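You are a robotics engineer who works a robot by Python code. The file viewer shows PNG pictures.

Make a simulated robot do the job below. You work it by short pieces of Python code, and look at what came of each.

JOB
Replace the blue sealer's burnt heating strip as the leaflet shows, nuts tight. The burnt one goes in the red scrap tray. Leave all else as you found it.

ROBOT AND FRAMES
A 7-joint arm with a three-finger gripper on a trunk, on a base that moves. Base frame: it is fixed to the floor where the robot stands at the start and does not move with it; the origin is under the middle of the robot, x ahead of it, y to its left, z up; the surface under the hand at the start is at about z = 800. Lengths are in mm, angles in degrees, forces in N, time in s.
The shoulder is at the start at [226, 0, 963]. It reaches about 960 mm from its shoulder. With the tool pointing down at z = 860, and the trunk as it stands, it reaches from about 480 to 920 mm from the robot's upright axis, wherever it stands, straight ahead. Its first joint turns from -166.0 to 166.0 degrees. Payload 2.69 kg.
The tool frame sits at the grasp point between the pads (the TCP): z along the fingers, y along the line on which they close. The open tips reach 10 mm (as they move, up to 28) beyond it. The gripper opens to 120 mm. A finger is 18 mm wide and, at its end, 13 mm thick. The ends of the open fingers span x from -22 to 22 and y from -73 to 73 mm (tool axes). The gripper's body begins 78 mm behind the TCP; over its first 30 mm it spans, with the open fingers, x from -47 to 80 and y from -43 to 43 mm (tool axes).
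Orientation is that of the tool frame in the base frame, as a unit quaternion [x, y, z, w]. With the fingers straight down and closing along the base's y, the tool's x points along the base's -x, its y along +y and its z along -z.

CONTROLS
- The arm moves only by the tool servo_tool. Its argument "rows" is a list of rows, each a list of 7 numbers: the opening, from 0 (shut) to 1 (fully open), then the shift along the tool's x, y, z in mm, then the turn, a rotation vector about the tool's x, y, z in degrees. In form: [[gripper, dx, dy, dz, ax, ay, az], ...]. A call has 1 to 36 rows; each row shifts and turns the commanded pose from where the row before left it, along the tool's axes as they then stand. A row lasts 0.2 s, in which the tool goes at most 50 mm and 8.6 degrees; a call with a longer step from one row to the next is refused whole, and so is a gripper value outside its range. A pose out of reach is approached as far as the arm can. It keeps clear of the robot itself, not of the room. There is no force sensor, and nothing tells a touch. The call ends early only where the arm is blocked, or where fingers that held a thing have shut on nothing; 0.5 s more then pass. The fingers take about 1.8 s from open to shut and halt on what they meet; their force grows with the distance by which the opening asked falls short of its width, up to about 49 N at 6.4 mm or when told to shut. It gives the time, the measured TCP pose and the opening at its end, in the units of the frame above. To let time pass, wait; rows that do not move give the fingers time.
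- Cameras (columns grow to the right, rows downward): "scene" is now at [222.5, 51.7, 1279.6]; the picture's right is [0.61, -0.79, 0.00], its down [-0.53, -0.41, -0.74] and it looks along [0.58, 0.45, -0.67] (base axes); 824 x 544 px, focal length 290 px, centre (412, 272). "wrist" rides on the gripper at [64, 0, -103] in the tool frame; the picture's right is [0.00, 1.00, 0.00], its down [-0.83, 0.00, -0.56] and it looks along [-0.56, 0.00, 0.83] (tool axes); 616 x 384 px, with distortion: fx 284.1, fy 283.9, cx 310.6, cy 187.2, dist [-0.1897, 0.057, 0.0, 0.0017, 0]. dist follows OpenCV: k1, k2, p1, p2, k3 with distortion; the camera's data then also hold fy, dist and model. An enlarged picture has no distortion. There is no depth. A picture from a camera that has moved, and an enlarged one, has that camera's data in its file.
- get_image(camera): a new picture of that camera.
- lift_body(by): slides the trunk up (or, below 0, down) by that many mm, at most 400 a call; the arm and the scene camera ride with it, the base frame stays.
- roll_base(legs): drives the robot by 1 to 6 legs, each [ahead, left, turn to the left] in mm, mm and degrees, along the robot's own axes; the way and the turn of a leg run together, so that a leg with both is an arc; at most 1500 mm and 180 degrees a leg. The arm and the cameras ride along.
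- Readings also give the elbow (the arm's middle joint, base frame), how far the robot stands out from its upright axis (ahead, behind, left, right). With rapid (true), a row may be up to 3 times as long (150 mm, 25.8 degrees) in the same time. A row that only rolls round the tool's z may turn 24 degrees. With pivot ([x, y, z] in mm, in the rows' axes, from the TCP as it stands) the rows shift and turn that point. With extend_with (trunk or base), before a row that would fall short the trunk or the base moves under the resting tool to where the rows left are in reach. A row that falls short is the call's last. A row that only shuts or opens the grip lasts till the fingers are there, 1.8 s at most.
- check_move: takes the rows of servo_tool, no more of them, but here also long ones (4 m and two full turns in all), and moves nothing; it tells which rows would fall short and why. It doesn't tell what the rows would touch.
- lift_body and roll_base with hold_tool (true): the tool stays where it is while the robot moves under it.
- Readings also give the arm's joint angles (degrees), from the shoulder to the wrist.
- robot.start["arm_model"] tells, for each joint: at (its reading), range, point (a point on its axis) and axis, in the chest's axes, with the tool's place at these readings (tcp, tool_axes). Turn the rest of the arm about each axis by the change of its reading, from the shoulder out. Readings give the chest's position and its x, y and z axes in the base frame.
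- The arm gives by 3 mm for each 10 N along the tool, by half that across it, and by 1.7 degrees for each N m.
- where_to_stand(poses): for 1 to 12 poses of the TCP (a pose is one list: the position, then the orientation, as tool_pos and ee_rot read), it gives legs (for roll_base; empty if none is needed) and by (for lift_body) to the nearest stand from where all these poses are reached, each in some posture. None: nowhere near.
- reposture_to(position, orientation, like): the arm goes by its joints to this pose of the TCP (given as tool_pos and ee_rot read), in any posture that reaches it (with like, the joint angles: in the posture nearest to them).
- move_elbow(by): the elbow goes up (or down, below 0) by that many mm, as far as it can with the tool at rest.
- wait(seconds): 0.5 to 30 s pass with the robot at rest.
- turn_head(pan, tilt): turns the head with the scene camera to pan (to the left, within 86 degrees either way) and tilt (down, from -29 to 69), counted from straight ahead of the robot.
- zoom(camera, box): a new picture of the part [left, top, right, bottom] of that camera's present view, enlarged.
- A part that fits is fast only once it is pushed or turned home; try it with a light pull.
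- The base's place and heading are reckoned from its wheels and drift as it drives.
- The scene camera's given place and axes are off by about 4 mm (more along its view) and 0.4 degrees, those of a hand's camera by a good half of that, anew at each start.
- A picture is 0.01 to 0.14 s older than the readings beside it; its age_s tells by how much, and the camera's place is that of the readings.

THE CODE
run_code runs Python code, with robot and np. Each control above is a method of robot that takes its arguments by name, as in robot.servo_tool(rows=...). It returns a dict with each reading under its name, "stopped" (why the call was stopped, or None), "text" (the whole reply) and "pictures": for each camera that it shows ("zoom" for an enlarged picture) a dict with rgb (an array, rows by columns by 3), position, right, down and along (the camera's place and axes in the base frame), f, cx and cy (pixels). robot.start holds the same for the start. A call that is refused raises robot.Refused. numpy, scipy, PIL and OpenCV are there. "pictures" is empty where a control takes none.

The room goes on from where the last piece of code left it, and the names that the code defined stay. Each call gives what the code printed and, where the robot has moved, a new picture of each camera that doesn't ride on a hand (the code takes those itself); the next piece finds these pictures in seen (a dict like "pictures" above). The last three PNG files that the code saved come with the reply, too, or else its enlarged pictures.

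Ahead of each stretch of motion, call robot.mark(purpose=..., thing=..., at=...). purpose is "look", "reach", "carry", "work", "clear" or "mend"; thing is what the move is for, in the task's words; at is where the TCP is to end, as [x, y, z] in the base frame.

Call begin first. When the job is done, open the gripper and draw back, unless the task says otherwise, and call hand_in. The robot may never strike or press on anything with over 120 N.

Request:
begin()

```text
The code runs in /workdir/runs/start0.
t: 0.0
tool_pos: [615.2, -182.4, 971.7]
ee_rot: [0.0, 1.0, 0.0, 0.0]
grip_width: 120.1
joint angles: [80.2, 105.0, -63.9, 104.8, -67.5, 110.2, -147.9]
elbow: [314.3, -334.6, 1068.3]
trunk travel left (down, up): [-540.0, 74.0]
robot x, y, heading: [1.0, 1.1, -0.0]
stands out: [665.0, 306.0, 306.0, 404.0]
chest position: [127.0, 0.7, 963.1]
chest axes: [[1.0, 0.0, 0.0], [0.0, 1.0, 0.0], [0.0, 0.0, 1.0]]
head pan, tilt: [37.9, 42.3]
at 0 s; pictures: scene
```

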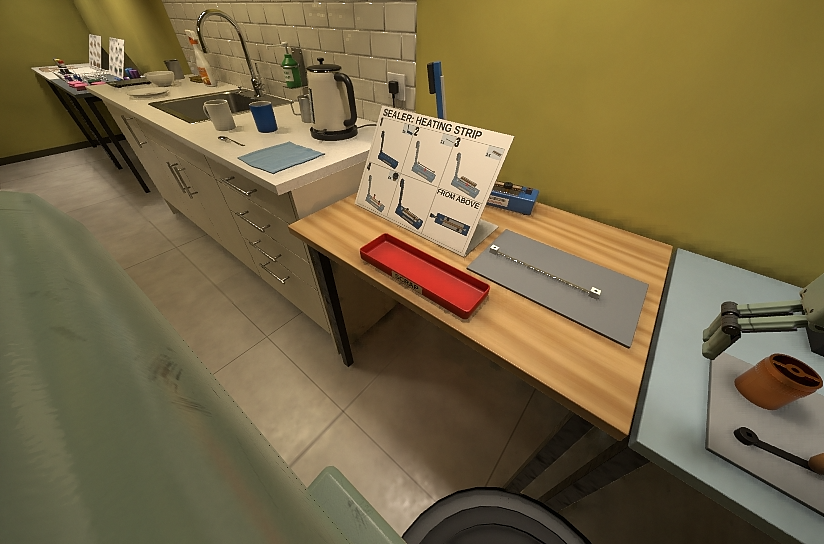

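```python
print(robot.start.keys())
print(robot.start['arm_model'])
from PIL import Image
def save(p,name):
    Image.fromarray(p['rgb']).save(name)
r=robot.zoom(camera='scene',box=[345,95,525,260])
p=r['pictures']['zoom'];print({k:v for k,v in p.items() if k!='rgb'},p['rgb'].shape)
save(p,'a.png')
r=robot.zoom(camera='scene',box=[460,160,660,350]);save(r['pictures']['zoom'],'b.png')
```

```text
dict_keys(['stopped', 'text', 't', 'tool_pos', 'ee_rot', 'grip_width', 'joint angles', 'elbow', 'trunk travel left (down, up)', 'robot x, y, heading', 'stands out', 'chest position', 'chest axes', 'head pan, tilt', 'pictures', 'arm_model'])
{'at': [80.18, 104.99, -63.85, 104.79, -67.53, 110.18, -147.85], 'range': [[-164.0, 164.0], [-66.0, 124.0], [-147.0, 147.0], [2.0, 147.0], [-164.0, 164.0], [-115.0, 115.0], [-172.0, 172.0]], 'point': [[100.0, 0.0, 100.0], [100.0, 0.0, 0.0], [117.8, -102.8, 27.9], [189.9, -333.3, 108.1], [294.8, -305.8, 160.6], [489.2, -183.5, 245.2], [489.3, -183.5, 175.2]], 'axis': [[0.0, 0.0, -1.0], [-0.9853, -0.1706, 0.0], [0.1648, -0.9518, 0.2586], [-0.4739, 0.1535, 0.8671], [0.7943, 0.4996, 0.3456], [-0.5324, 0.8465, 0.0], [0.0006, 0.0003, -1.0]], 'slides': [False, False, False, False, False, False, False], 'tcp': [489.4, -183.5, 9.8], 'tool_axes': [[-1.0, -0.0004, -0.0006], [-0.0004, 1.0, 0.0003], [0.0006, 0.0003, -1.0]]}
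{'position': array([ 222.5,   51.7, 1279.6]), 'right': array([ 0.614 , -0.7893,  0.    ]), 'down': array([-0.5314, -0.4133, -0.7395]), 'along': array([ 0.5837,  0.454 , -0.6732]), 'f': 956.1, 'cx': 336.2, 'cy': 583.6, 'age_s': 0.031} (544, 824, 3)
at 0 s; pictures: a.png, b.png
```

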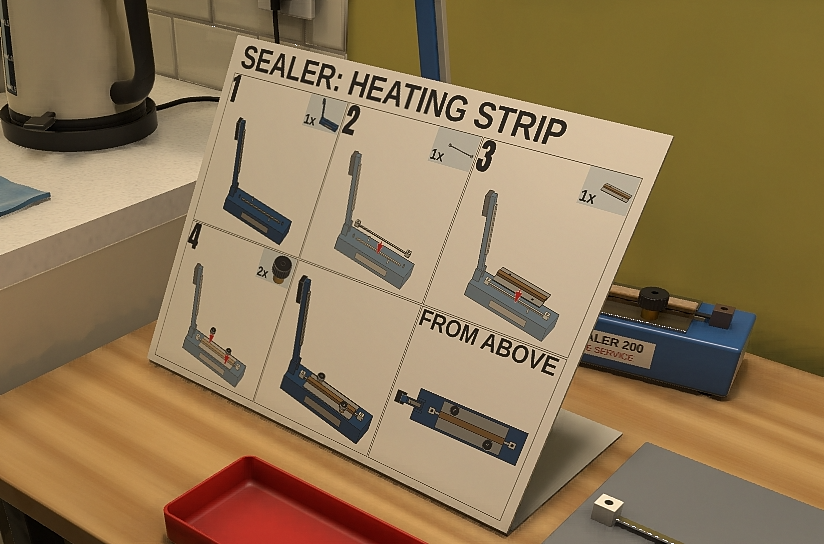

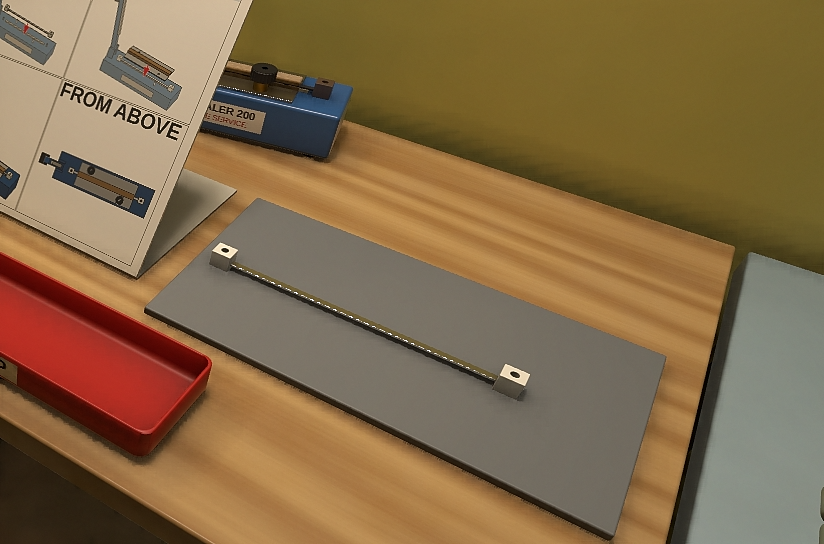

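```python
for n,b in zip('abc',[[395,130,455,190],[440,140,505,205],[425,195,485,245]]):
    r=robot.zoom(camera='scene',box=b);save(r['pictures']['zoom'],n+'.png')
```

```text
at 0 s; pictures: a.png, b.png, c.png
```

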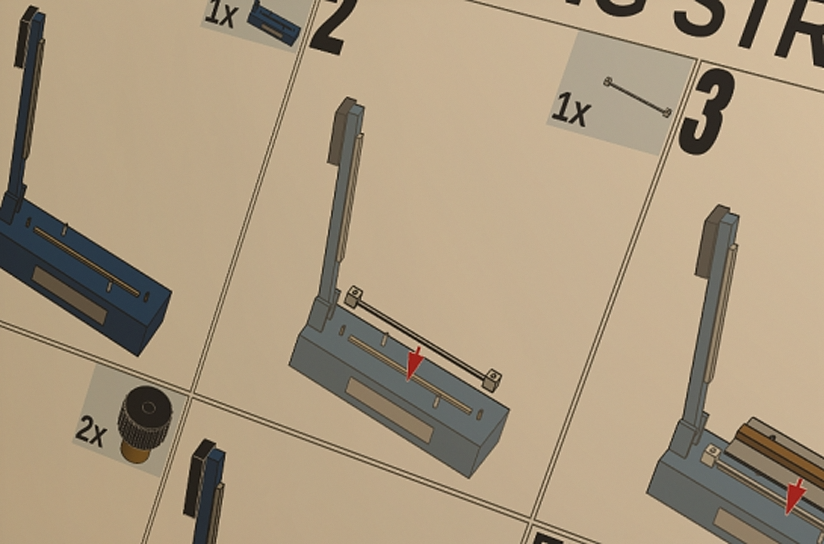

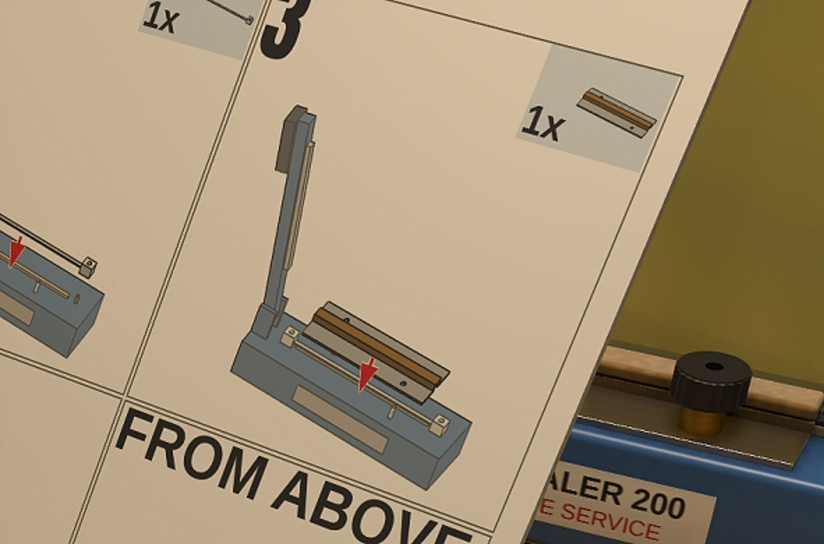

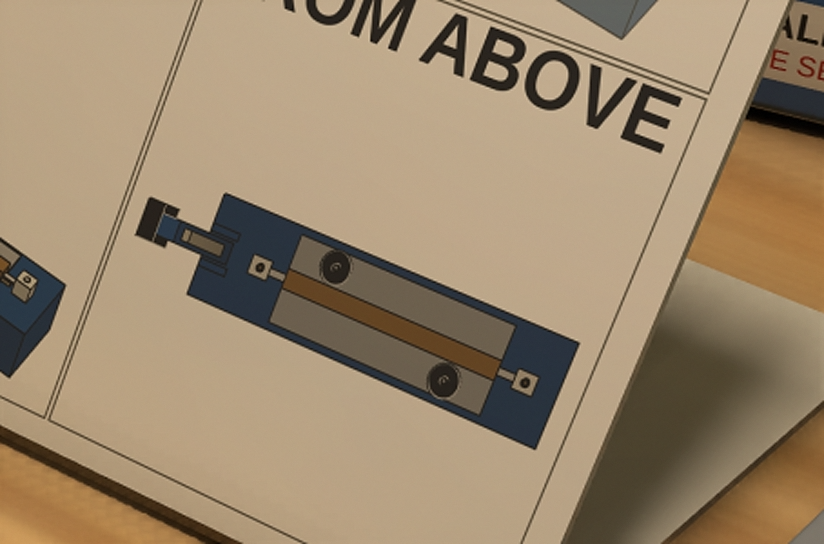

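```python
for n,b in zip('abc',[[355,160,440,235],[480,170,545,220],[365,110,425,175]]):
    r=robot.zoom(camera='scene',box=b);save(r['pictures']['zoom'],n+'.png')
```

```text
at 0 s; pictures: a.png, b.png, c.png
```

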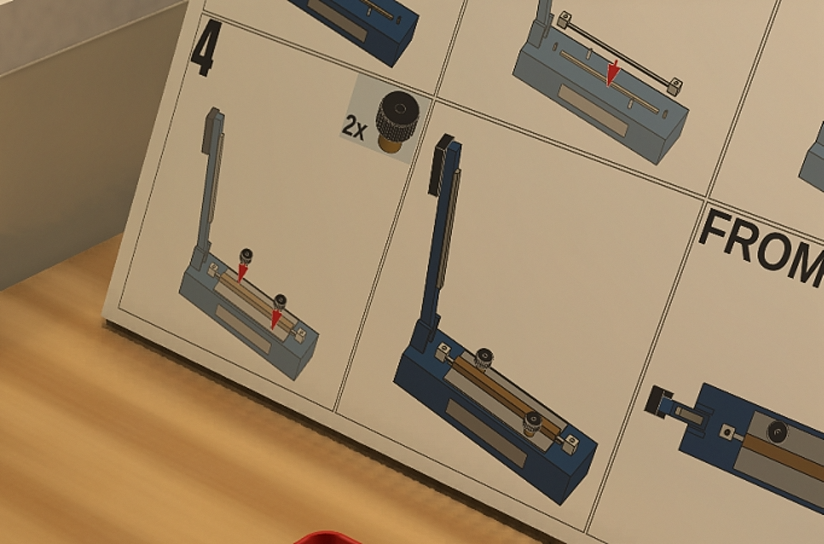

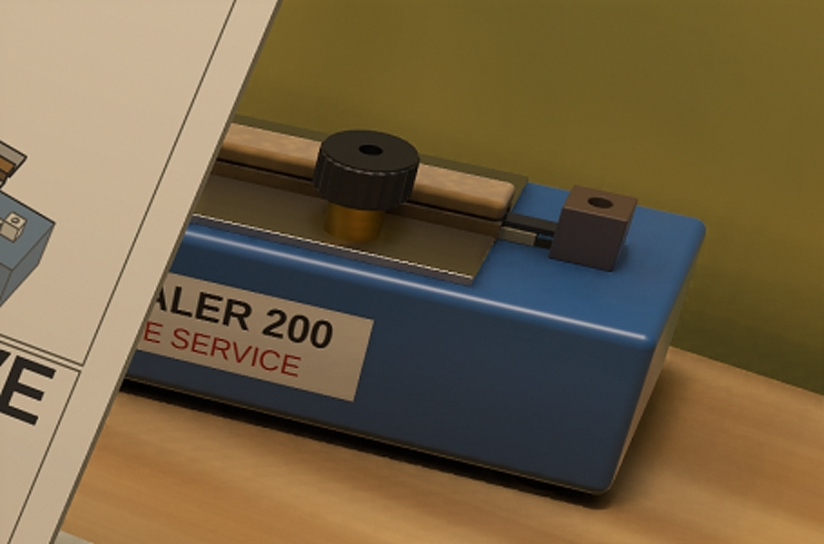

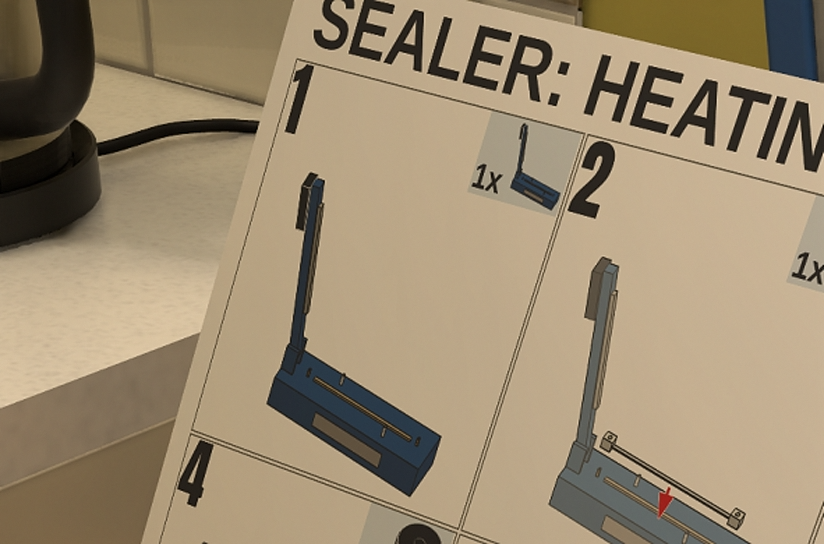

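```python
def ray(p,u,v):
    d=np.array(p['along'])+(u-p['cx'])/p['f']*np.array(p['right'])+(v-p['cy'])/p.get('fy',p['f'])*np.array(p['down'])
    return np.array(p['position'],float),d/np.linalg.norm(d)
def onz(p,u,v,z):
    o,d=ray(p,u,v);return o+d*(z-o[2])/d[2]
def proj(p,P):
    d=np.array(P,float)-p['position'];a=d@p['along']
    return np.array([p['cx']+p['f']*(d@p['right'])/a,p['cy']+p.get('fy',p['f'])*(d@p['down'])/a])
np.set_printoptions(precision=1,suppress=True)
S0=robot.start['pictures']['scene']
for n,(u,v,z) in dict(tabFL=(289,227,800),tabFR=(629,434,800),tabBR=(672,246,800),mat1=(506,230,805),mat2=(648,283,805),mat3=(631,346,805),mat4=(468,268,805),e1=(495,247,820),e2=(595,291,820),tr1=(386,234,825),tr2=(490,286,825),tr3=(467,312,825),tr4=(360,250,825),lf1=(355,204,800),lf2=(464,256,800),lf3=(498,226,800),seal=(529,215,800)).items():
    print(n,onz(S0,u,v,z))
for n,b in zip('abc',[[340,40,480,150],[600,220,824,500],[340,215,510,330]]):
    r=robot.zoom(camera='scene',box=b);save(r['pictures']['zoom'],n+'.png')
```

```text
tabFL [571.  784.2 800. ]
tabFR [ 552.  -110.5  800. ]
tabBR [1156.4 -119.5  800. ]
mat1 [943.2 268.  805. ]
mat2 [942.1 -86.4 805. ]
mat3 [724.6 -84.6 805. ]
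mat4 [730.5 271.7 805. ]
e1 [829.8 250.6 820. ]
e2 [818.8   6.4 820. ]
tr1 [694.4 508.4 825. ]
tr2 [686.3 193.9 825. ]
tr3 [590.1 196.7 825. ]
tr4 [601.1 513.5 825. ]
lf1 [786.4 729.2 800. ]
lf2 [770.9 306.  800. ]
lf3 [955.9 298.  800. ]
seal [1072.8  248.7  800. ]
at 0 s; pictures: a.png, b.png, c.png
```

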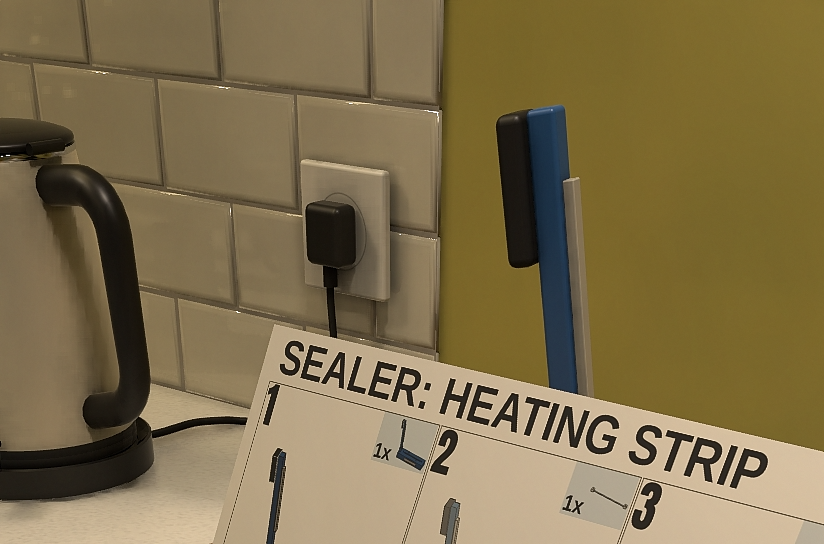

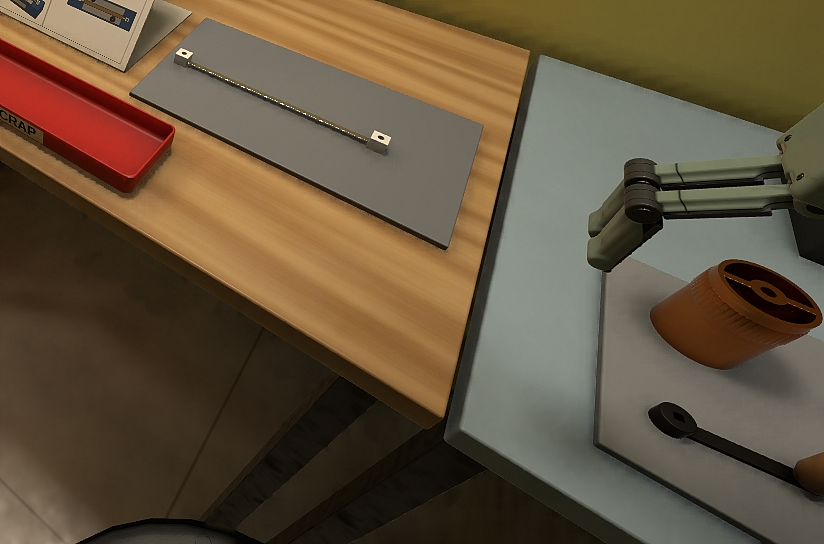

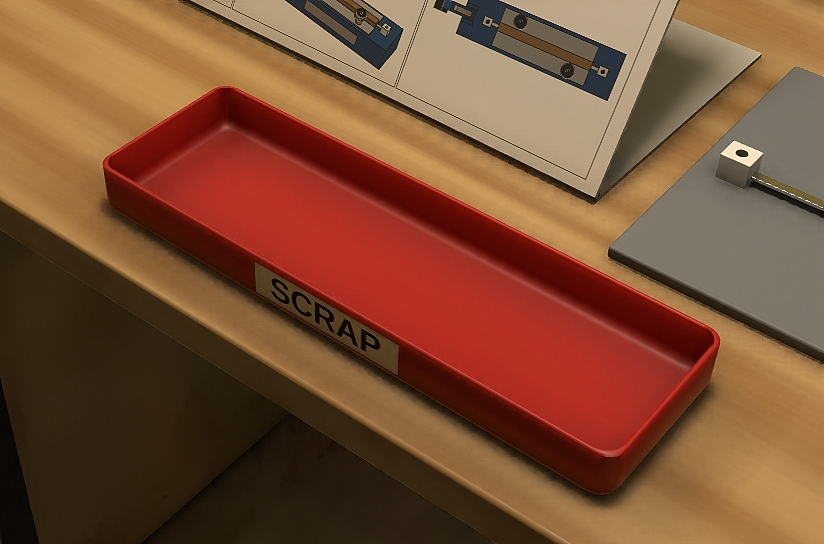

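```python
def onplane(p,u,v,P0,n):
    o,d=ray(p,u,v);n=np.array(n,float);return o+d*((np.array(P0)-o)@n)/(d@n)
A=onz(S0,355,204,800);B=onz(S0,464,256,800);n=(A-B)/np.linalg.norm(A-B)
print(onplane(S0,382,106,A,n),onplane(S0,514,136,B,n))
for x in (1100,1115,1130):
  print('handle',onplane(S0,437,63,[x,0,0],[1,0,0]))
r=robot.get_image(camera='wrist');W=r['pictures']['wrist'];save(W,'a.png');print({k:v for k,v in W.items() if k!='rgb'})
r=robot.zoom(camera='scene',box=[480,170,545,220]);Z=r['pictures']['zoom']
print(onz(Z,608,495,803))
for z in (850,860,870,880,890,900):
    print(z,'corner',onz(Z,655,338,z),onz(Z,706,220,z),'blk',onz(Z,600,202,z),'nut',onz(Z,370,150,z))
```

```text
[ 939.8  723.6 1062.2] [ 926.7  300.3 1060.4]
handle [1100.   640.2 1158.9]
handle [1115.   650.3 1156.8]
handle [1130.   660.3 1154.8]
{'position': array([ 550.3, -184. , 1075.8]), 'right': array([-0.,  1., -0.]), 'down': array([0.8, 0. , 0.6]), 'along': array([ 0.6,  0. , -0.8]), 'f': 284.1, 'cx': 310.6, 'cy': 187.2, 'fy': 283.9, 'dist': array([-0.2,  0.1,  0. ,  0. ,  0. ]), 'model': 'radial', 'age_s': 0.042}
[1067.6  242.6  803. ]
850 corner [1072.2  244.4  850. ] [1150.3  258.3  850. ] blk [1142.4  287.2  850. ] nut [1132.9  355.2  850. ]
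860 corner [1052.4  239.9  860. ] [1128.7  253.5  860. ] blk [1121.   281.7  860. ] nut [1111.7  348.2  860. ]
870 corner [1032.7  235.4  870. ] [1107.1  248.7  870. ] blk [1099.6  276.2  870. ] nut [1090.5  341.1  870. ]
880 corner [1012.9  230.9  880. ] [1085.5  243.9  880. ] blk [1078.2  270.7  880. ] nut [1069.4  334.   880. ]
890 corner [993.1 226.4 890. ] [1063.9  239.1  890. ] blk [1056.8  265.2  890. ] nut [1048.2  327.   890. ]
900 corner [973.3 221.9 900. ] [1042.4  234.3  900. ] blk [1035.4  259.8  900. ] nut [1027.   319.9  900. ]
at 0 s; pictures: a.png
```

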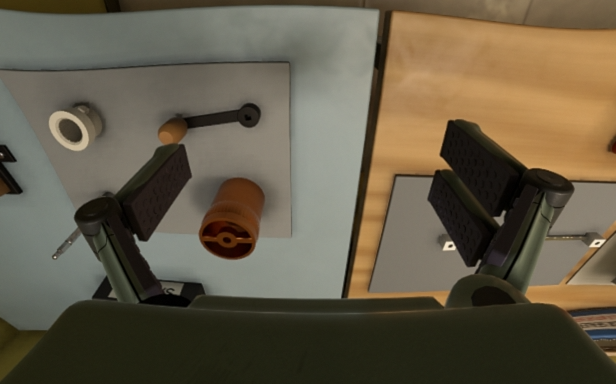

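```python
ZZ=[]
for n,b in zip('abc',[[250,90,420,220],[280,250,450,390],[380,340,680,544]]):
    r=robot.zoom(camera='scene',box=b);save(r['pictures']['zoom'],n+'.png');ZZ.append(r['pictures']['zoom'])
```

```text
at 0 s; pictures: a.png, b.png, c.png
```

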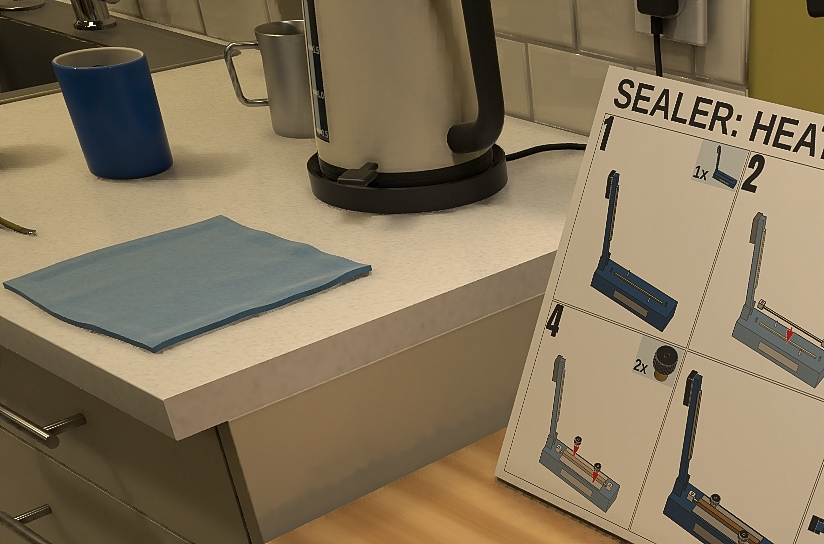

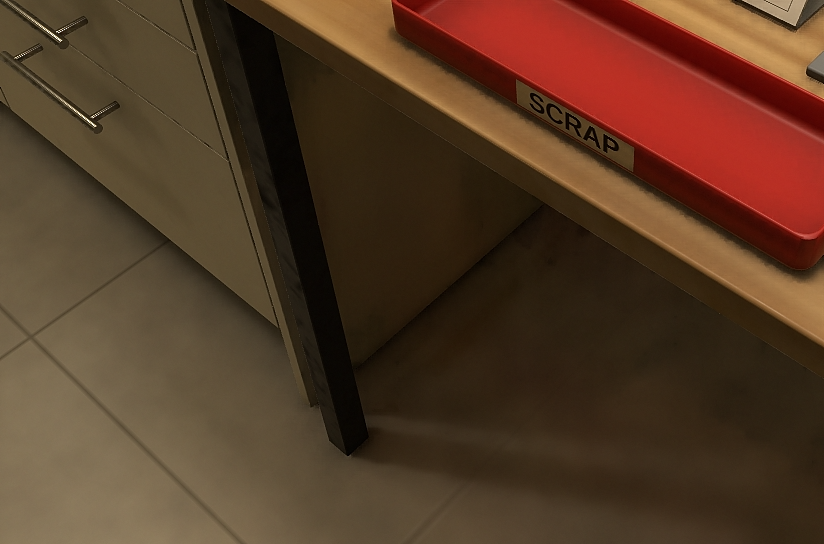

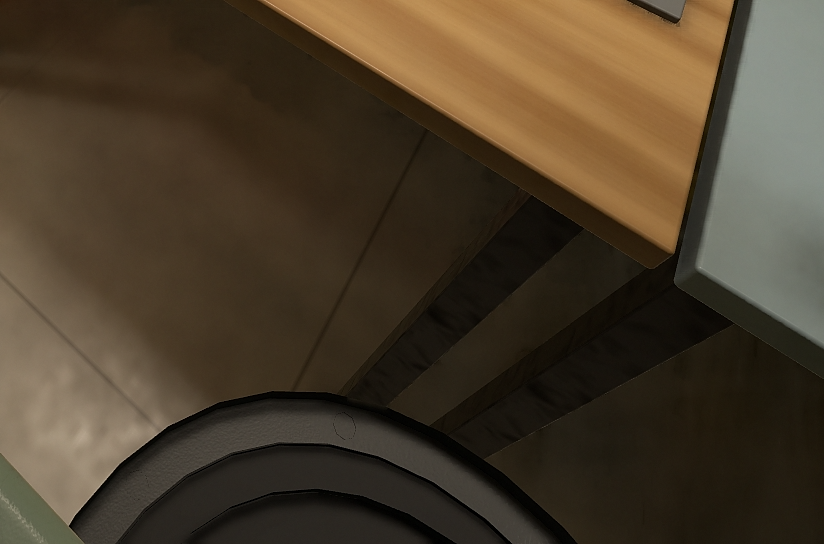

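```python
print('cab',onz(ZZ[1],312,405,0),onz(ZZ[1],540,208,0),'leg',onz(ZZ[1],349,456,0))
for z in (880,900,920):
    print(z,onz(ZZ[0],164,401,z),onz(ZZ[0],550,253,z),'wall',onz(ZZ[0],585,136,z),onz(ZZ[0],510,116,z))
for y in (830,860,880): print('tile edge',onplane(ZZ[0],748,50,[0,y,0],[0,1,0]))
from scipy.spatial.transform import Rotation as Rot
AM=robot.start['arm_model']
def fk(q,chest_pos,chest_axes=np.eye(3)):
    pts=[np.array(p,float) for p in AM['point']];ax=[np.array(a,float) for a in AM['axis']]
    tcp=np.array(AM['tcp'],float);T=np.array(AM['tool_axes'],float).T
    for i in range(7):
        R=Rot.from_rotvec(ax[i]/np.linalg.norm(ax[i])*np.radians(q[i]-AM['at'][i])).as_matrix()
        for j in range(i+1,7):
            pts[j]=pts[i]+R@(pts[j]-pts[i]);ax[j]=R@ax[j]
        tcp=pts[i]+R@(tcp-pts[i]);T=R@T
    C=np.array(chest_axes,float).T
    return np.array([C@p+chest_pos for p in pts]),C@tcp+chest_pos,C@T
print(fk(robot.start['joint angles'],np.array(robot.start['chest position'])))
print(robot.where_to_stand(poses=[[1085,338,870,0,1,0,0],[1130,465,870,0,1,0,0],[825,130,810,0,1,0,0],[640,350,830,0,1,0,0]])['text'])
print(robot.where_to_stand(poses=[[1085,338,870,0,1,0,0],[1130,465,870,0,1,0,0],[1130,465,950,0,1,0,0],[825,130,810,0,1,0,0]])['text'])
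```

```text
cab [626.9 826.8   0. ] [1065.   811.2    0. ] leg [606.7 736.1   0. ]
880 [621.8 886.8 880. ] [1007.1  873.5  880. ] wall [1293.  1097.5  880. ] [1298.  1222.5  880. ]
900 [601.8 845.  900. ] [967.8 832.3 900. ] wall [1239.4 1045.2  900. ] [1244.1 1163.9  900. ]
920 [581.8 803.2 920. ] [928.5 791.2 920. ] wall [1185.9  992.8  920. ] [1190.3 1105.3  920. ]
tile edge [1244.1  830.  1008.4]
tile edge [1283.5  860.   997.9]
tile edge [1309.8  880.   990.9]
(array([[ 227. ,    0.7, 1063.1],
       [ 227. ,    0.7,  963.1],
       [ 244.8, -102.1,  991. ],
       [ 316.8, -332.6, 1071.2],
       [ 421.8, -305.1, 1123.6],
       [ 616.3, -182.9, 1208. ],
       [ 616.3, -182.9, 1138. ]]), array([ 616.1, -182.9,  972.6]), array([[-1., -0., -0.],
       [-0.,  1.,  0.],
       [ 0.,  0., -1.]]))
legs: [[300.0, 600.0, 0.0]]
by: 0.0
legs: [[375.0, 375.0, 0.0]]
by: 0.0
at 0 s; pictures: scene
```

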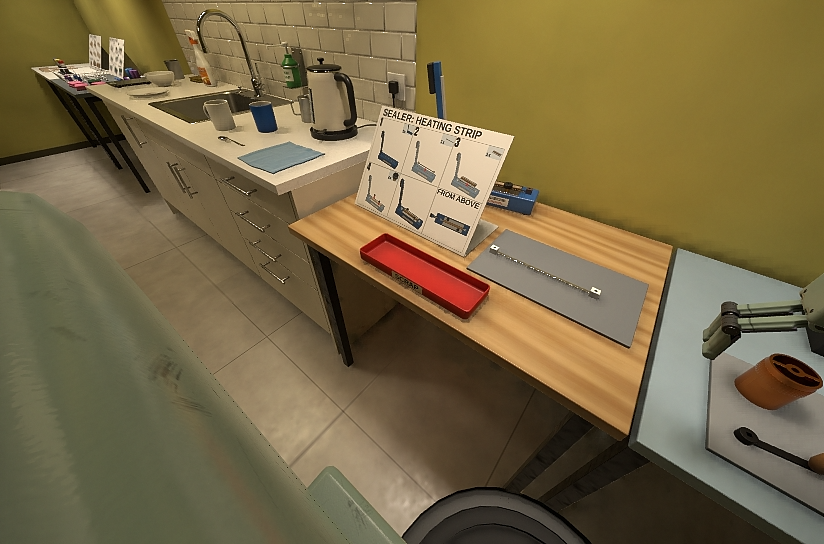

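```python
def zoom(cam,box):
    return robot.zoom(camera=cam,box=[int(round(b)) for b in box])['pictures']['zoom']
REF={k:zoom('scene',b) for k,b in dict(sock=[340,40,480,150],seal=[480,170,545,220],strip=[460,160,660,350],leaf=[345,95,525,260],tray=[340,215,510,330]).items()}
robot.mark(purpose='reach',thing='blue sealer',at=[870,68,1044])
r=robot.lift_body(by=72);print(r['text'])
r=robot.roll_base(legs=[[255,250,0]]);print(r['text'])
r=robot.turn_head(pan=0,tilt=42);print(r['text'])
last=r
```

```text
t: 1.4
tool_pos: [615.5, -183.2, 1043.2]
ee_rot: [0.0, 1.0, 0.0, 0.0]
grip_width: 120.1
joint angles: [80.2, 105.0, -63.9, 104.8, -67.5, 110.1, -147.9]
elbow: [315.4, -333.2, 1143.5]
trunk travel left (down, up): [-612.0, 2.0]
robot x, y, heading: [1.0, 1.1, -0.0]
stands out: [665.0, 306.0, 306.0, 404.0]
chest position: [126.3, -0.3, 1033.7]
chest axes: [[1.0, 0.0, -0.0001], [0.0, 1.0, 0.0], [0.0001, 0.0, 1.0]]
head pan, tilt: [37.9, 42.3]
t: 4.2
tool_pos: [873.0, 76.3, 1044.5]
ee_rot: [-0.004, 1.0, 0.0, 0.0]
grip_width: 120.1
joint angles: [80.2, 105.1, -63.8, 104.7, -67.4, 110.2, -147.9]
elbow: [574.7, -78.7, 1141.3]
trunk travel left (down, up): [-611.0, 2.0]
robot x, y, heading: [258.2, 256.5, 0.2]
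stands out: [665.0, 306.0, 306.0, 403.0]
chest position: [382.6, 255.9, 1034.6]
chest axes: [[1.0, 0.0059, 0.0], [-0.0059, 1.0, -0.0001], [0.0, 0.0001, 1.0]]
head pan, tilt: [37.9, 42.3]
t: 5.7
tool_pos: [873.3, 76.5, 1044.5]
ee_rot: [-0.004, 1.0, 0.0, 0.0]
grip_width: 120.1
joint angles: [80.2, 105.1, -63.8, 104.7, -67.4, 110.2, -147.9]
elbow: [576.9, -76.6, 1142.2]
trunk travel left (down, up): [-611.0, 2.0]
robot x, y, heading: [258.5, 256.8, 0.2]
stands out: [665.0, 306.0, 306.0, 404.0]
chest position: [382.8, 256.1, 1034.6]
chest axes: [[1.0, 0.0058, 0.0], [-0.0058, 1.0, 0.0], [0.0, 0.0, 1.0]]
head pan, tilt: [0.0, 42.1]
at 6 s; pictures: scene, 023_zoom.png, 024_zoom.png, 025_zoom.png
```

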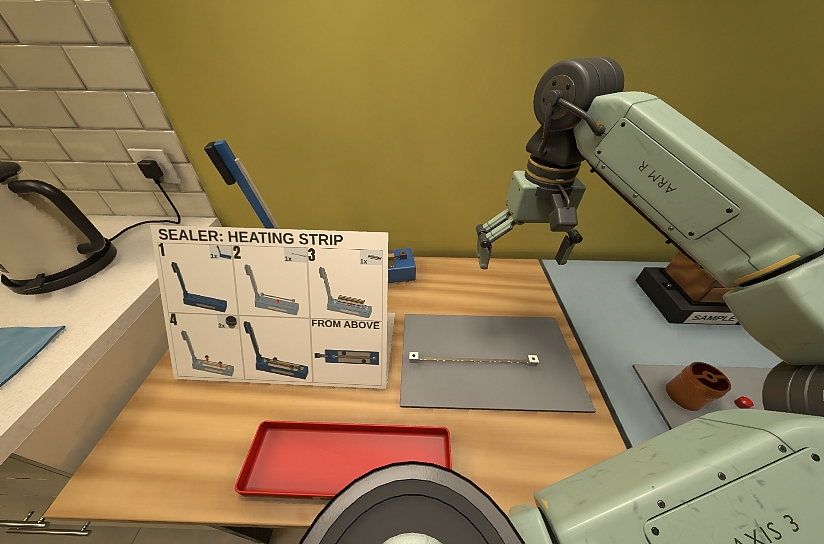

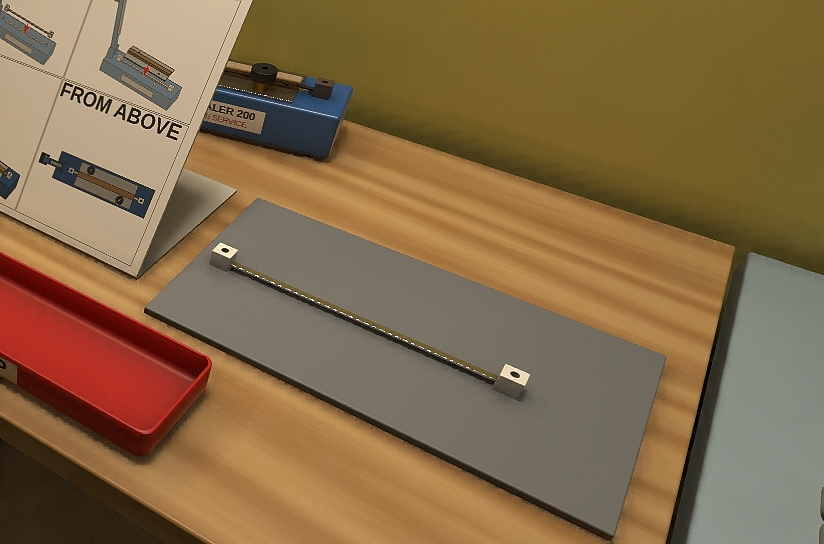

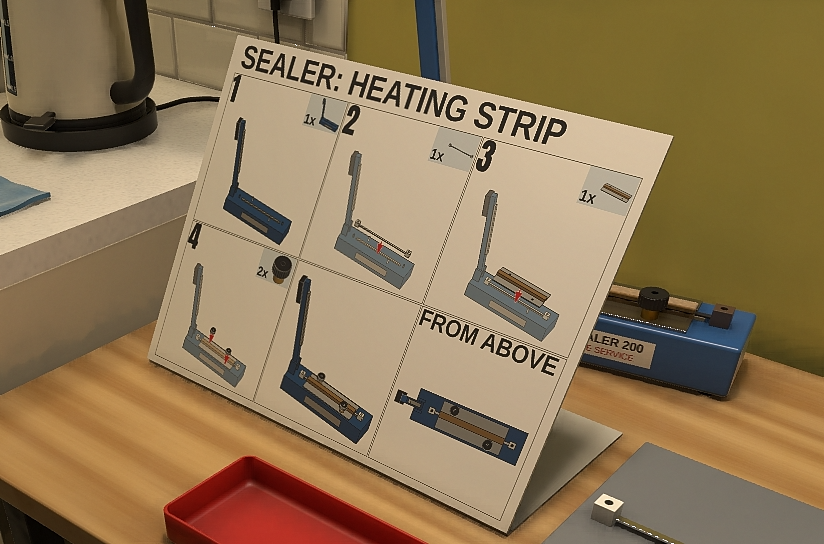

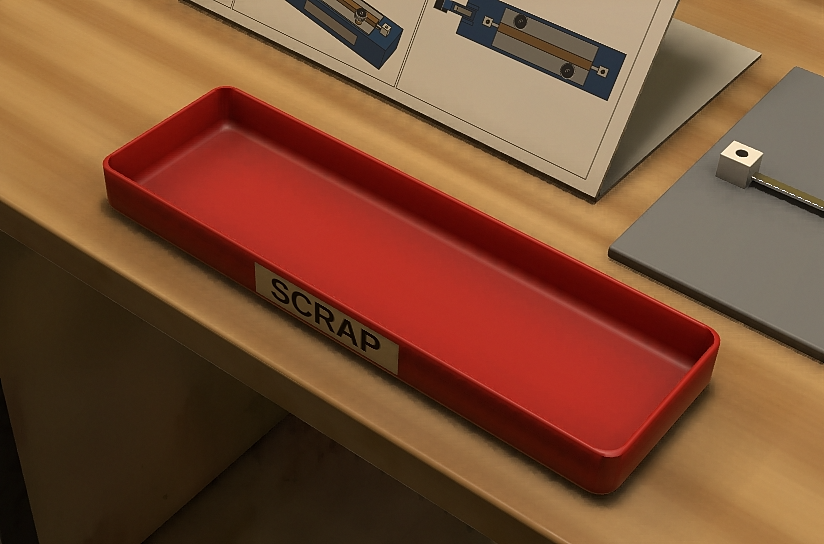

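```python
S1=seen['scene'];print({k:v for k,v in S1.items() if k!='rgb'})
R1={k:zoom('scene',b) for k,b in dict(leaf=[140,215,420,400],hand=[440,45,780,280],sock=[110,120,290,240]).items()}
for n,k in zip('abc',R1):save(R1[k],n+'.png')
```

```text
{'position': array([ 497.5,  257.1, 1351.3]), 'right': array([ 0., -1.,  0.]), 'down': array([-0.7, -0. , -0.7]), 'along': array([ 0.7,  0. , -0.7]), 'f': 290.0, 'cx': 412.0, 'cy': 272.0, 'age_s': 0.047}
at 6 s; pictures: a.png, b.png, c.png
```

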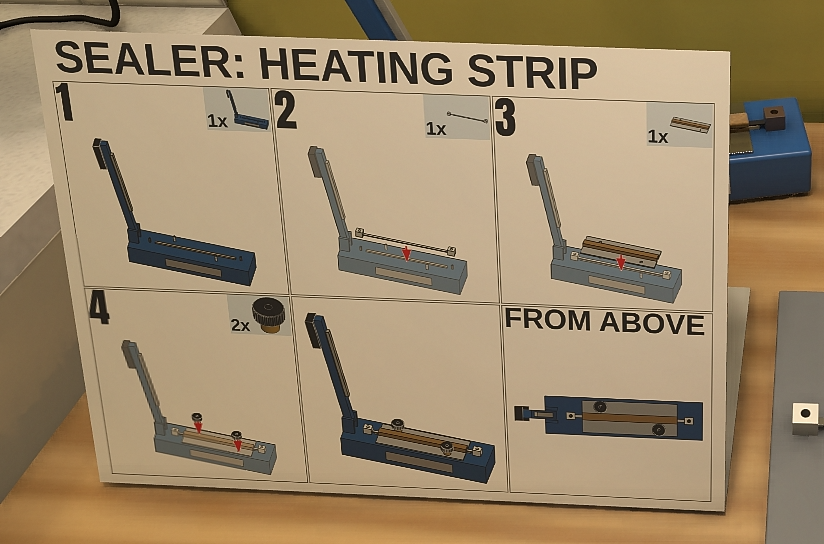

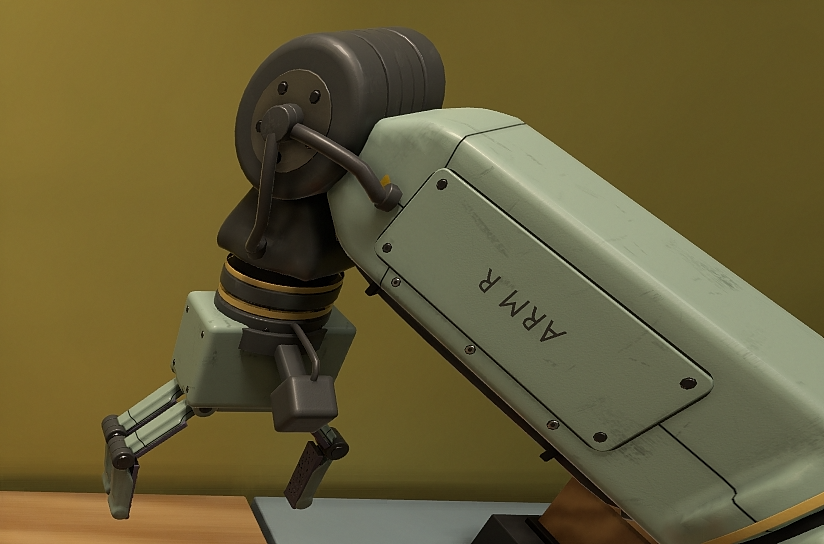

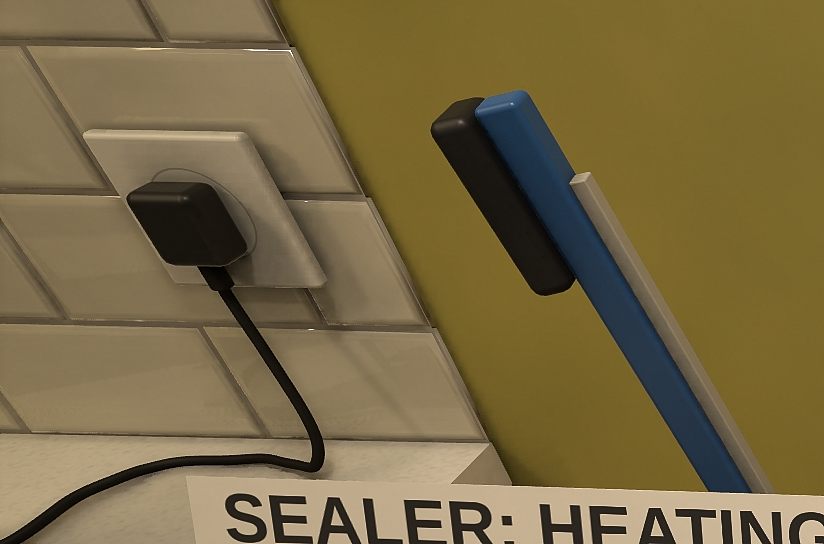

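```python
def tri(*obs):
    A=np.zeros((3,3));b=np.zeros(3);rs=[]
    for p,u,v in obs:
        o,d=ray(p,u,v);M=np.eye(3)-np.outer(d,d);A+=M;b+=M@o;rs.append((o,M))
    X=np.linalg.solve(A,b)
    return X,[round(float(np.linalg.norm(M@(X-o))),1) for o,M in rs]
print('tile',tri((REF['sock'],440,110),(R1['sock'],294,49)),tri((REF['sock'],438,237),(R1['sock'],369,198)))
print('sock',tri((REF['sock'],301,160),(R1['sock'],83,131)))
print('pad',tri((REF['sock'],563,180),(R1['sock'],570,183)))
print('leafTL',tri((REF['leaf'],238,35),(R1['leaf'],31,29)),'TR',tri((REF['leaf'],673,135),(R1['leaf'],729,51)))
print('leafBL',tri((REF['leaf'],148,359),(R1['leaf'],100,481)),'BR',tri((REF['leaf'],508,532),(R1['leaf'],724,511)),'back',tri((REF['leaf'],622,433),(R1['leaf'],750,288)))
print('blk',tri((REF['seal'],600,202),(R1['leaf'],776,111)),'newblk',tri((REF['strip'],225,250),(R1['leaf'],805,413)))
R1['top']=zoom('scene',[305,335,390,380]);save(R1['top'],'a.png')
R1['seal']=zoom('scene',[375,240,435,290]);save(R1['seal'],'b.png')
r=robot.get_image(camera='wrist');W=r['pictures']['wrist'];save(W,'c.png')
```

```text
tile (array([1244.4,  834.2, 1134.7]), [3.5, 3.5]) (array([1243.5,  834.5, 1055.1]), [3.5, 3.5])
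sock (array([1228.1,  958.9, 1096.6]), [4.3, 4.3])
pad (array([1069.4,  608.3, 1131.6]), [2.7, 2.7])
leafTL (array([ 940.9,  728.3, 1063.4]), [3.5, 3.5]) TR (array([ 927.1,  301.6, 1059.5]), [1.7, 1.7])
leafBL (array([786.2, 735.2, 799.7]), [4.0, 4.0]) BR (array([767.9, 307.3, 799.7]), [3.0, 3.0]) back (array([966.5, 301.2, 791.5]), [1.9, 1.9])
blk (array([1122.8,  283. ,  858.5]), [1.0, 1.0]) newblk (array([832.2, 254.1, 815.3]), [2.1, 2.1])
at 6 s; pictures: a.png, b.png, c.png
```

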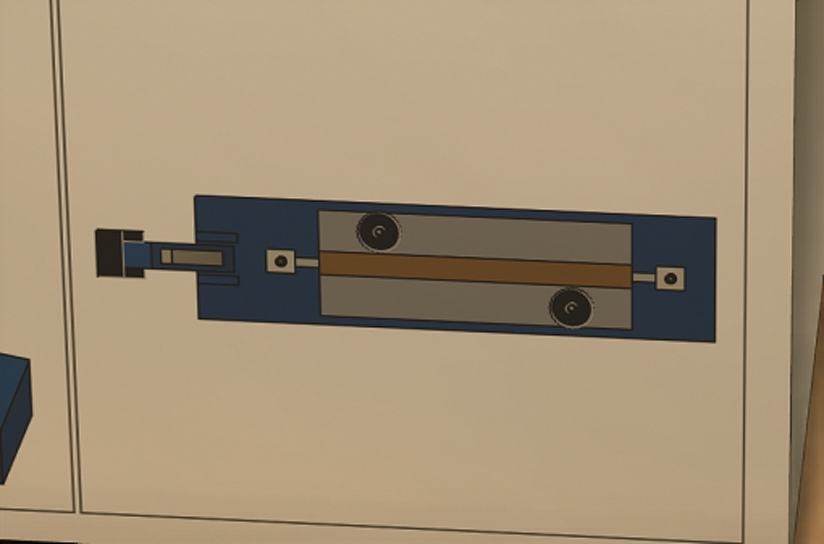

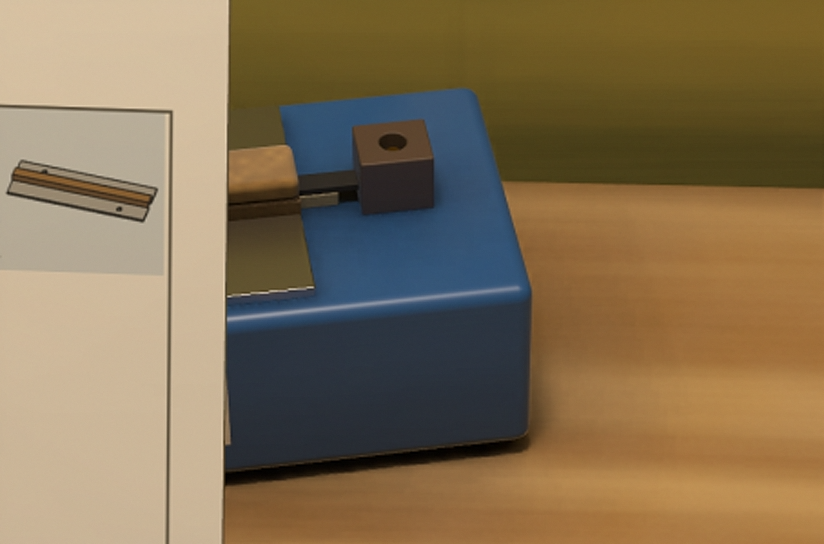

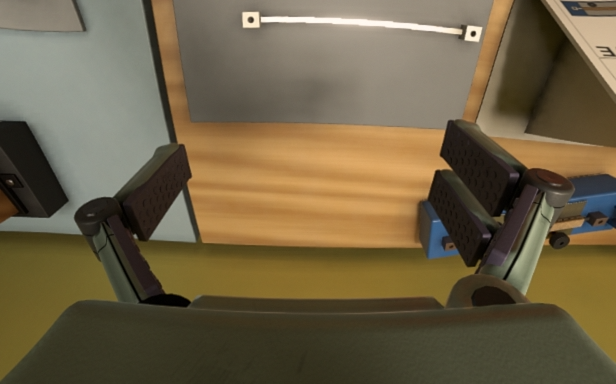

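```python
def state(r):
    return fk(r['joint angles'],np.array(r['chest position']),r['chest axes'])
pts,tcp,T=state(last);print(pts,tcp)
def linedist(p,u,v,a,b):
    o,d=ray(p,u,v);e=(b-a)/np.linalg.norm(b-a);n=np.cross(d,e);n/=np.linalg.norm(n)
    s=np.linalg.lstsq(np.c_[d,-e],a-o,rcond=None)[0]
    return round((o-a)@n,1),round(s[1],1),n
for uv in [(335,235),(450,370),(545,460),(600,490),(680,540),(525,122),(700,262),(820,350)]:
    print(uv,linedist(R1['hand'],*uv,pts[5],pts[4]))
for uv in [(188,295),(357,330),(174,362),(217,238),(235,125),(445,90)]:
    print(uv,linedist(R1['hand'],*uv,tcp,pts[5]))
Wz=zoom('wrist',[400,150,616,290]);save(Wz,'a.png')
print(robot.check_move(rows=[[1,-220,262,50,0,0,0]])['text'])
```

```text
[[ 482.8  256.7 1134.6]
 [ 482.8  256.7 1034.6]
 [ 501.2  154.  1062.7]
 [ 574.5  -75.9 1143.4]
 [ 679.2  -47.9 1196. ]
 [ 872.9   75.3 1280.8]
 [ 873.    75.4 1210.8]] [ 873.1   75.5 1045.4]
(335, 235) (np.float64(34.8), np.float64(44.1), array([ 0. ,  0.5, -0.8]))
(450, 370) (np.float64(43.3), np.float64(129.0), array([ 0. ,  0.6, -0.8]))
(545, 460) (np.float64(43.8), np.float64(182.4), array([ 0. ,  0.6, -0.8]))
(600, 490) (np.float64(38.6), np.float64(203.2), array([ 0. ,  0.6, -0.8]))
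(680, 540) (np.float64(33.1), np.float64(233.0), array([ 0. ,  0.5, -0.8]))
(525, 122) (np.float64(-36.6), np.float64(69.0), array([ 0.1,  0.4, -0.9]))
(700, 262) (np.float64(-33.4), np.float64(153.1), array([ 0.1,  0.4, -0.9]))
(820, 350) (np.float64(-33.2), np.float64(199.4), array([ 0.1,  0.4, -0.9]))
(188, 295) (np.float64(-46.9), np.float64(139.3), array([-0.3, -0.9, -0. ]))
(357, 330) (np.float64(46.9), np.float64(137.0), array([-0.5, -0.8, -0. ]))
(174, 362) (np.float64(-45.5), np.float64(95.2), array([-0.3, -0.9, -0. ]))
(217, 238) (np.float64(-38.8), np.float64(173.1), array([-0.4, -0.9, -0. ]))
(235, 125) (np.float64(-44.0), np.float64(228.4), array([-0.3, -0.9, -0. ]))
(445, 90) (np.float64(41.2), np.float64(249.5), array([-0.5, -0.9, -0. ]))
every row is in reach
at 6 s; pictures: scene, a.png
```

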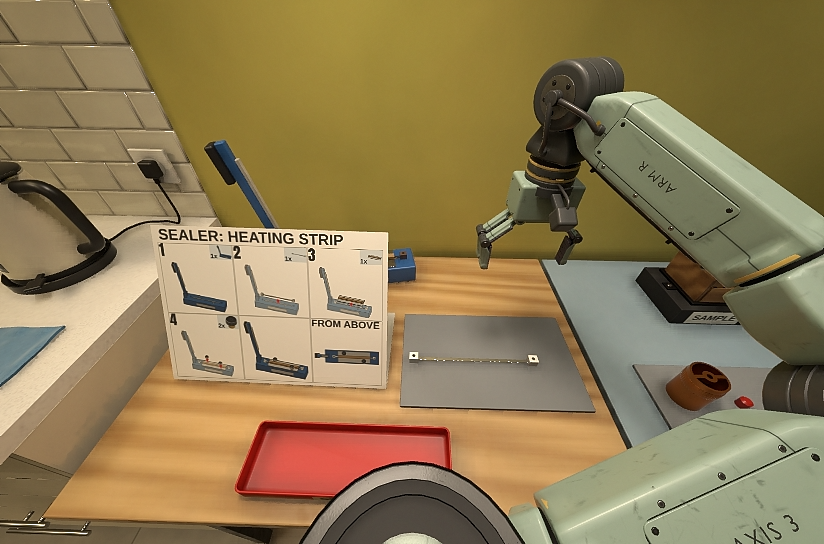

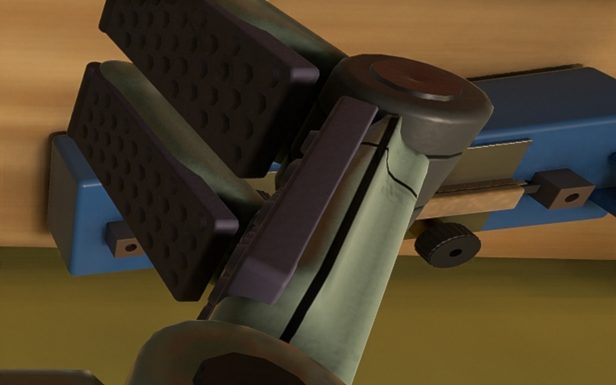

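```python
from scipy.optimize import least_squares
import cv2
print('wrist view: blkR',onz(Wz,131,247,860),'blkL',onz(Wz,572,197,860),'nut2',onz(Wz,456,253,872))
def Rdown(psi,lean=None):
    c,s=np.cos(np.radians(psi)),np.sin(np.radians(psi))
    R=np.array([[c,s,0],[s,-c,0],[0,0,-1.]])
    return R if lean is None else Rot.from_rotvec(np.radians(lean)).as_matrix()@R
RNG=np.array(AM['range'])
def ik(P,R,q0,j3=None):
    cp,ca=np.array(last['chest position']),last['chest axes']
    def f(q):
        pts,t,T=fk(q,cp,ca)
        e=np.r_[t-P,np.degrees(Rot.from_matrix(T@R.T).as_rotvec())*5,(q-q0)*0.002]
        return e if j3 is None else np.r_[e,(q[2]-j3)*0.05]
    s=least_squares(f,np.clip(q0,RNG[:,0]+.1,RNG[:,1]-.1),bounds=(RNG[:,0],RNG[:,1]))
    return s.x,np.linalg.norm(s.fun[:6])
LF=np.array([[927,301,1061],[941,728,1063],[786,735,800],[768,307,800]],float)
g=np.linspace(0,1,60)
LP=np.array([(1-a)*((1-b)*LF[0]+b*LF[1])+a*((1-b)*LF[3]+b*LF[2]) for a in g for b in g])
def segd(P,a,b):
    e=b-a;s=np.clip((P-a)@e/(e@e),0,1);return np.linalg.norm(P-a-s[:,None]*e,axis=1).min()
def clear(q,r=None):
    r=r or last
    pts,t,T=fk(q,np.array(r['chest position']),r['chest axes'])
    return dict(up=round(segd(LP,pts[1],pts[3])-55),fore=round(segd(LP,pts[3],pts[5])-45),hand=round(segd(LP,pts[5],t)-52),cam=round(segd(LP,t+T@[64,0,-103],t+T@[64,0,-135])-22))
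q0=np.array(last['joint angles'])
for P in ([1085,225,1000],[1091,338,930],[1091,338,865],[1115,464,865],[1103,401,860]):
    q,e=ik(np.array(P,float),Rdown(-155),np.array([0,115,0,50,0,60,160.]),0);print(P,q,round(e,2),clear(q))
qv,e=ik(np.array([1085,225,1000.]),Rdown(-155),np.array([0,115,0,50,0,60,160.]),-25);print(qv,e)
for s in np.linspace(0,1,11):
    q=q0+(qv-q0)*s;pts,t,T=fk(q,np.array(last['chest position']),last['chest axes']);print(t,T[:,2],clear(q))
```

```text
wrist view: blkR [1106.6  289.5  860. ] blkL [1062.1  535.8  860. ] nut2 [1096.9  477.3  872. ]
[1085, 225, 1000] [  33.2  124.  -114.8   60.9  -47.    89.8  172. ] 22.95 {'up': 242, 'fore': 170, 'hand': 140, 'cam': 148}
[1091, 338, 930] [  10.5  124.  -142.9   55.3  -28.2   80.9  172. ] 39.38 {'up': 160, 'fore': 89, 'hand': 148, 'cam': 123}
[1091, 338, 865] [  11.5  124.  -147.    65.3  -26.1   68.8  172. ] 30.7 {'up': 162, 'fore': 57, 'hand': 139, 'cam': 124}
[1115, 464, 865] [ -16.9   96.2 -147.     2.   -32.6   99.7  172. ] 41.53 {'up': 28, 'fore': -43, 'hand': 177, 'cam': 155}
[1103, 401, 860] [   6.5  122.5 -147.    62.   -24.5   68.6  172. ] 42.18 {'up': 143, 'fore': 51, 'hand': 140, 'cam': 128}
[  33.2  124.  -114.8   60.9  -47.    89.8  172. ] 22.952966768233676
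[ 873.1   75.5 1045.4] [ 0.  0. -1.] {'up': 314, 'fore': 275, 'hand': 177, 'cam': 248}
[ 897.9   93.7 1032.4] [-0.1  0.  -1. ] {'up': 314, 'fore': 253, 'hand': 156, 'cam': 187}
[ 921.4  111.3 1020. ] [-0.1  0.1 -1. ] {'up': 313, 'fore': 235, 'hand': 139, 'cam': 133}
[ 944.   128.  1008.5] [-0.1  0.1 -1. ] {'up': 311, 'fore': 221, 'hand': 126, 'cam': 112}
[966.  143.7 998.5] [-0.2  0.1 -1. ] {'up': 307, 'fore': 209, 'hand': 116, 'cam': 133}
[987.6 158.2 990.4] [-0.2  0.1 -1. ] {'up': 302, 'fore': 199, 'hand': 111, 'cam': 171}
[1009.2  171.5  984.8] [-0.2  0.1 -1. ] {'up': 294, 'fore': 190, 'hand': 111, 'cam': 201}
[1031.   183.9  982.4] [-0.2  0.1 -1. ] {'up': 284, 'fore': 183, 'hand': 115, 'cam': 214}
[1053.1  195.5  983.8] [-0.1  0.1 -1. ] {'up': 272, 'fore': 177, 'hand': 121, 'cam': 206}
[1075.4  206.7  989.6] [-0.1  0.  -1. ] {'up': 256, 'fore': 173, 'hand': 130, 'cam': 180}
[1097.9  218.1 1000.3] [-0.  0. -1.] {'up': 242, 'fore': 170, 'hand': 140, 'cam': 148}
at 6 s; pictures: none, as the robot has not moved
```

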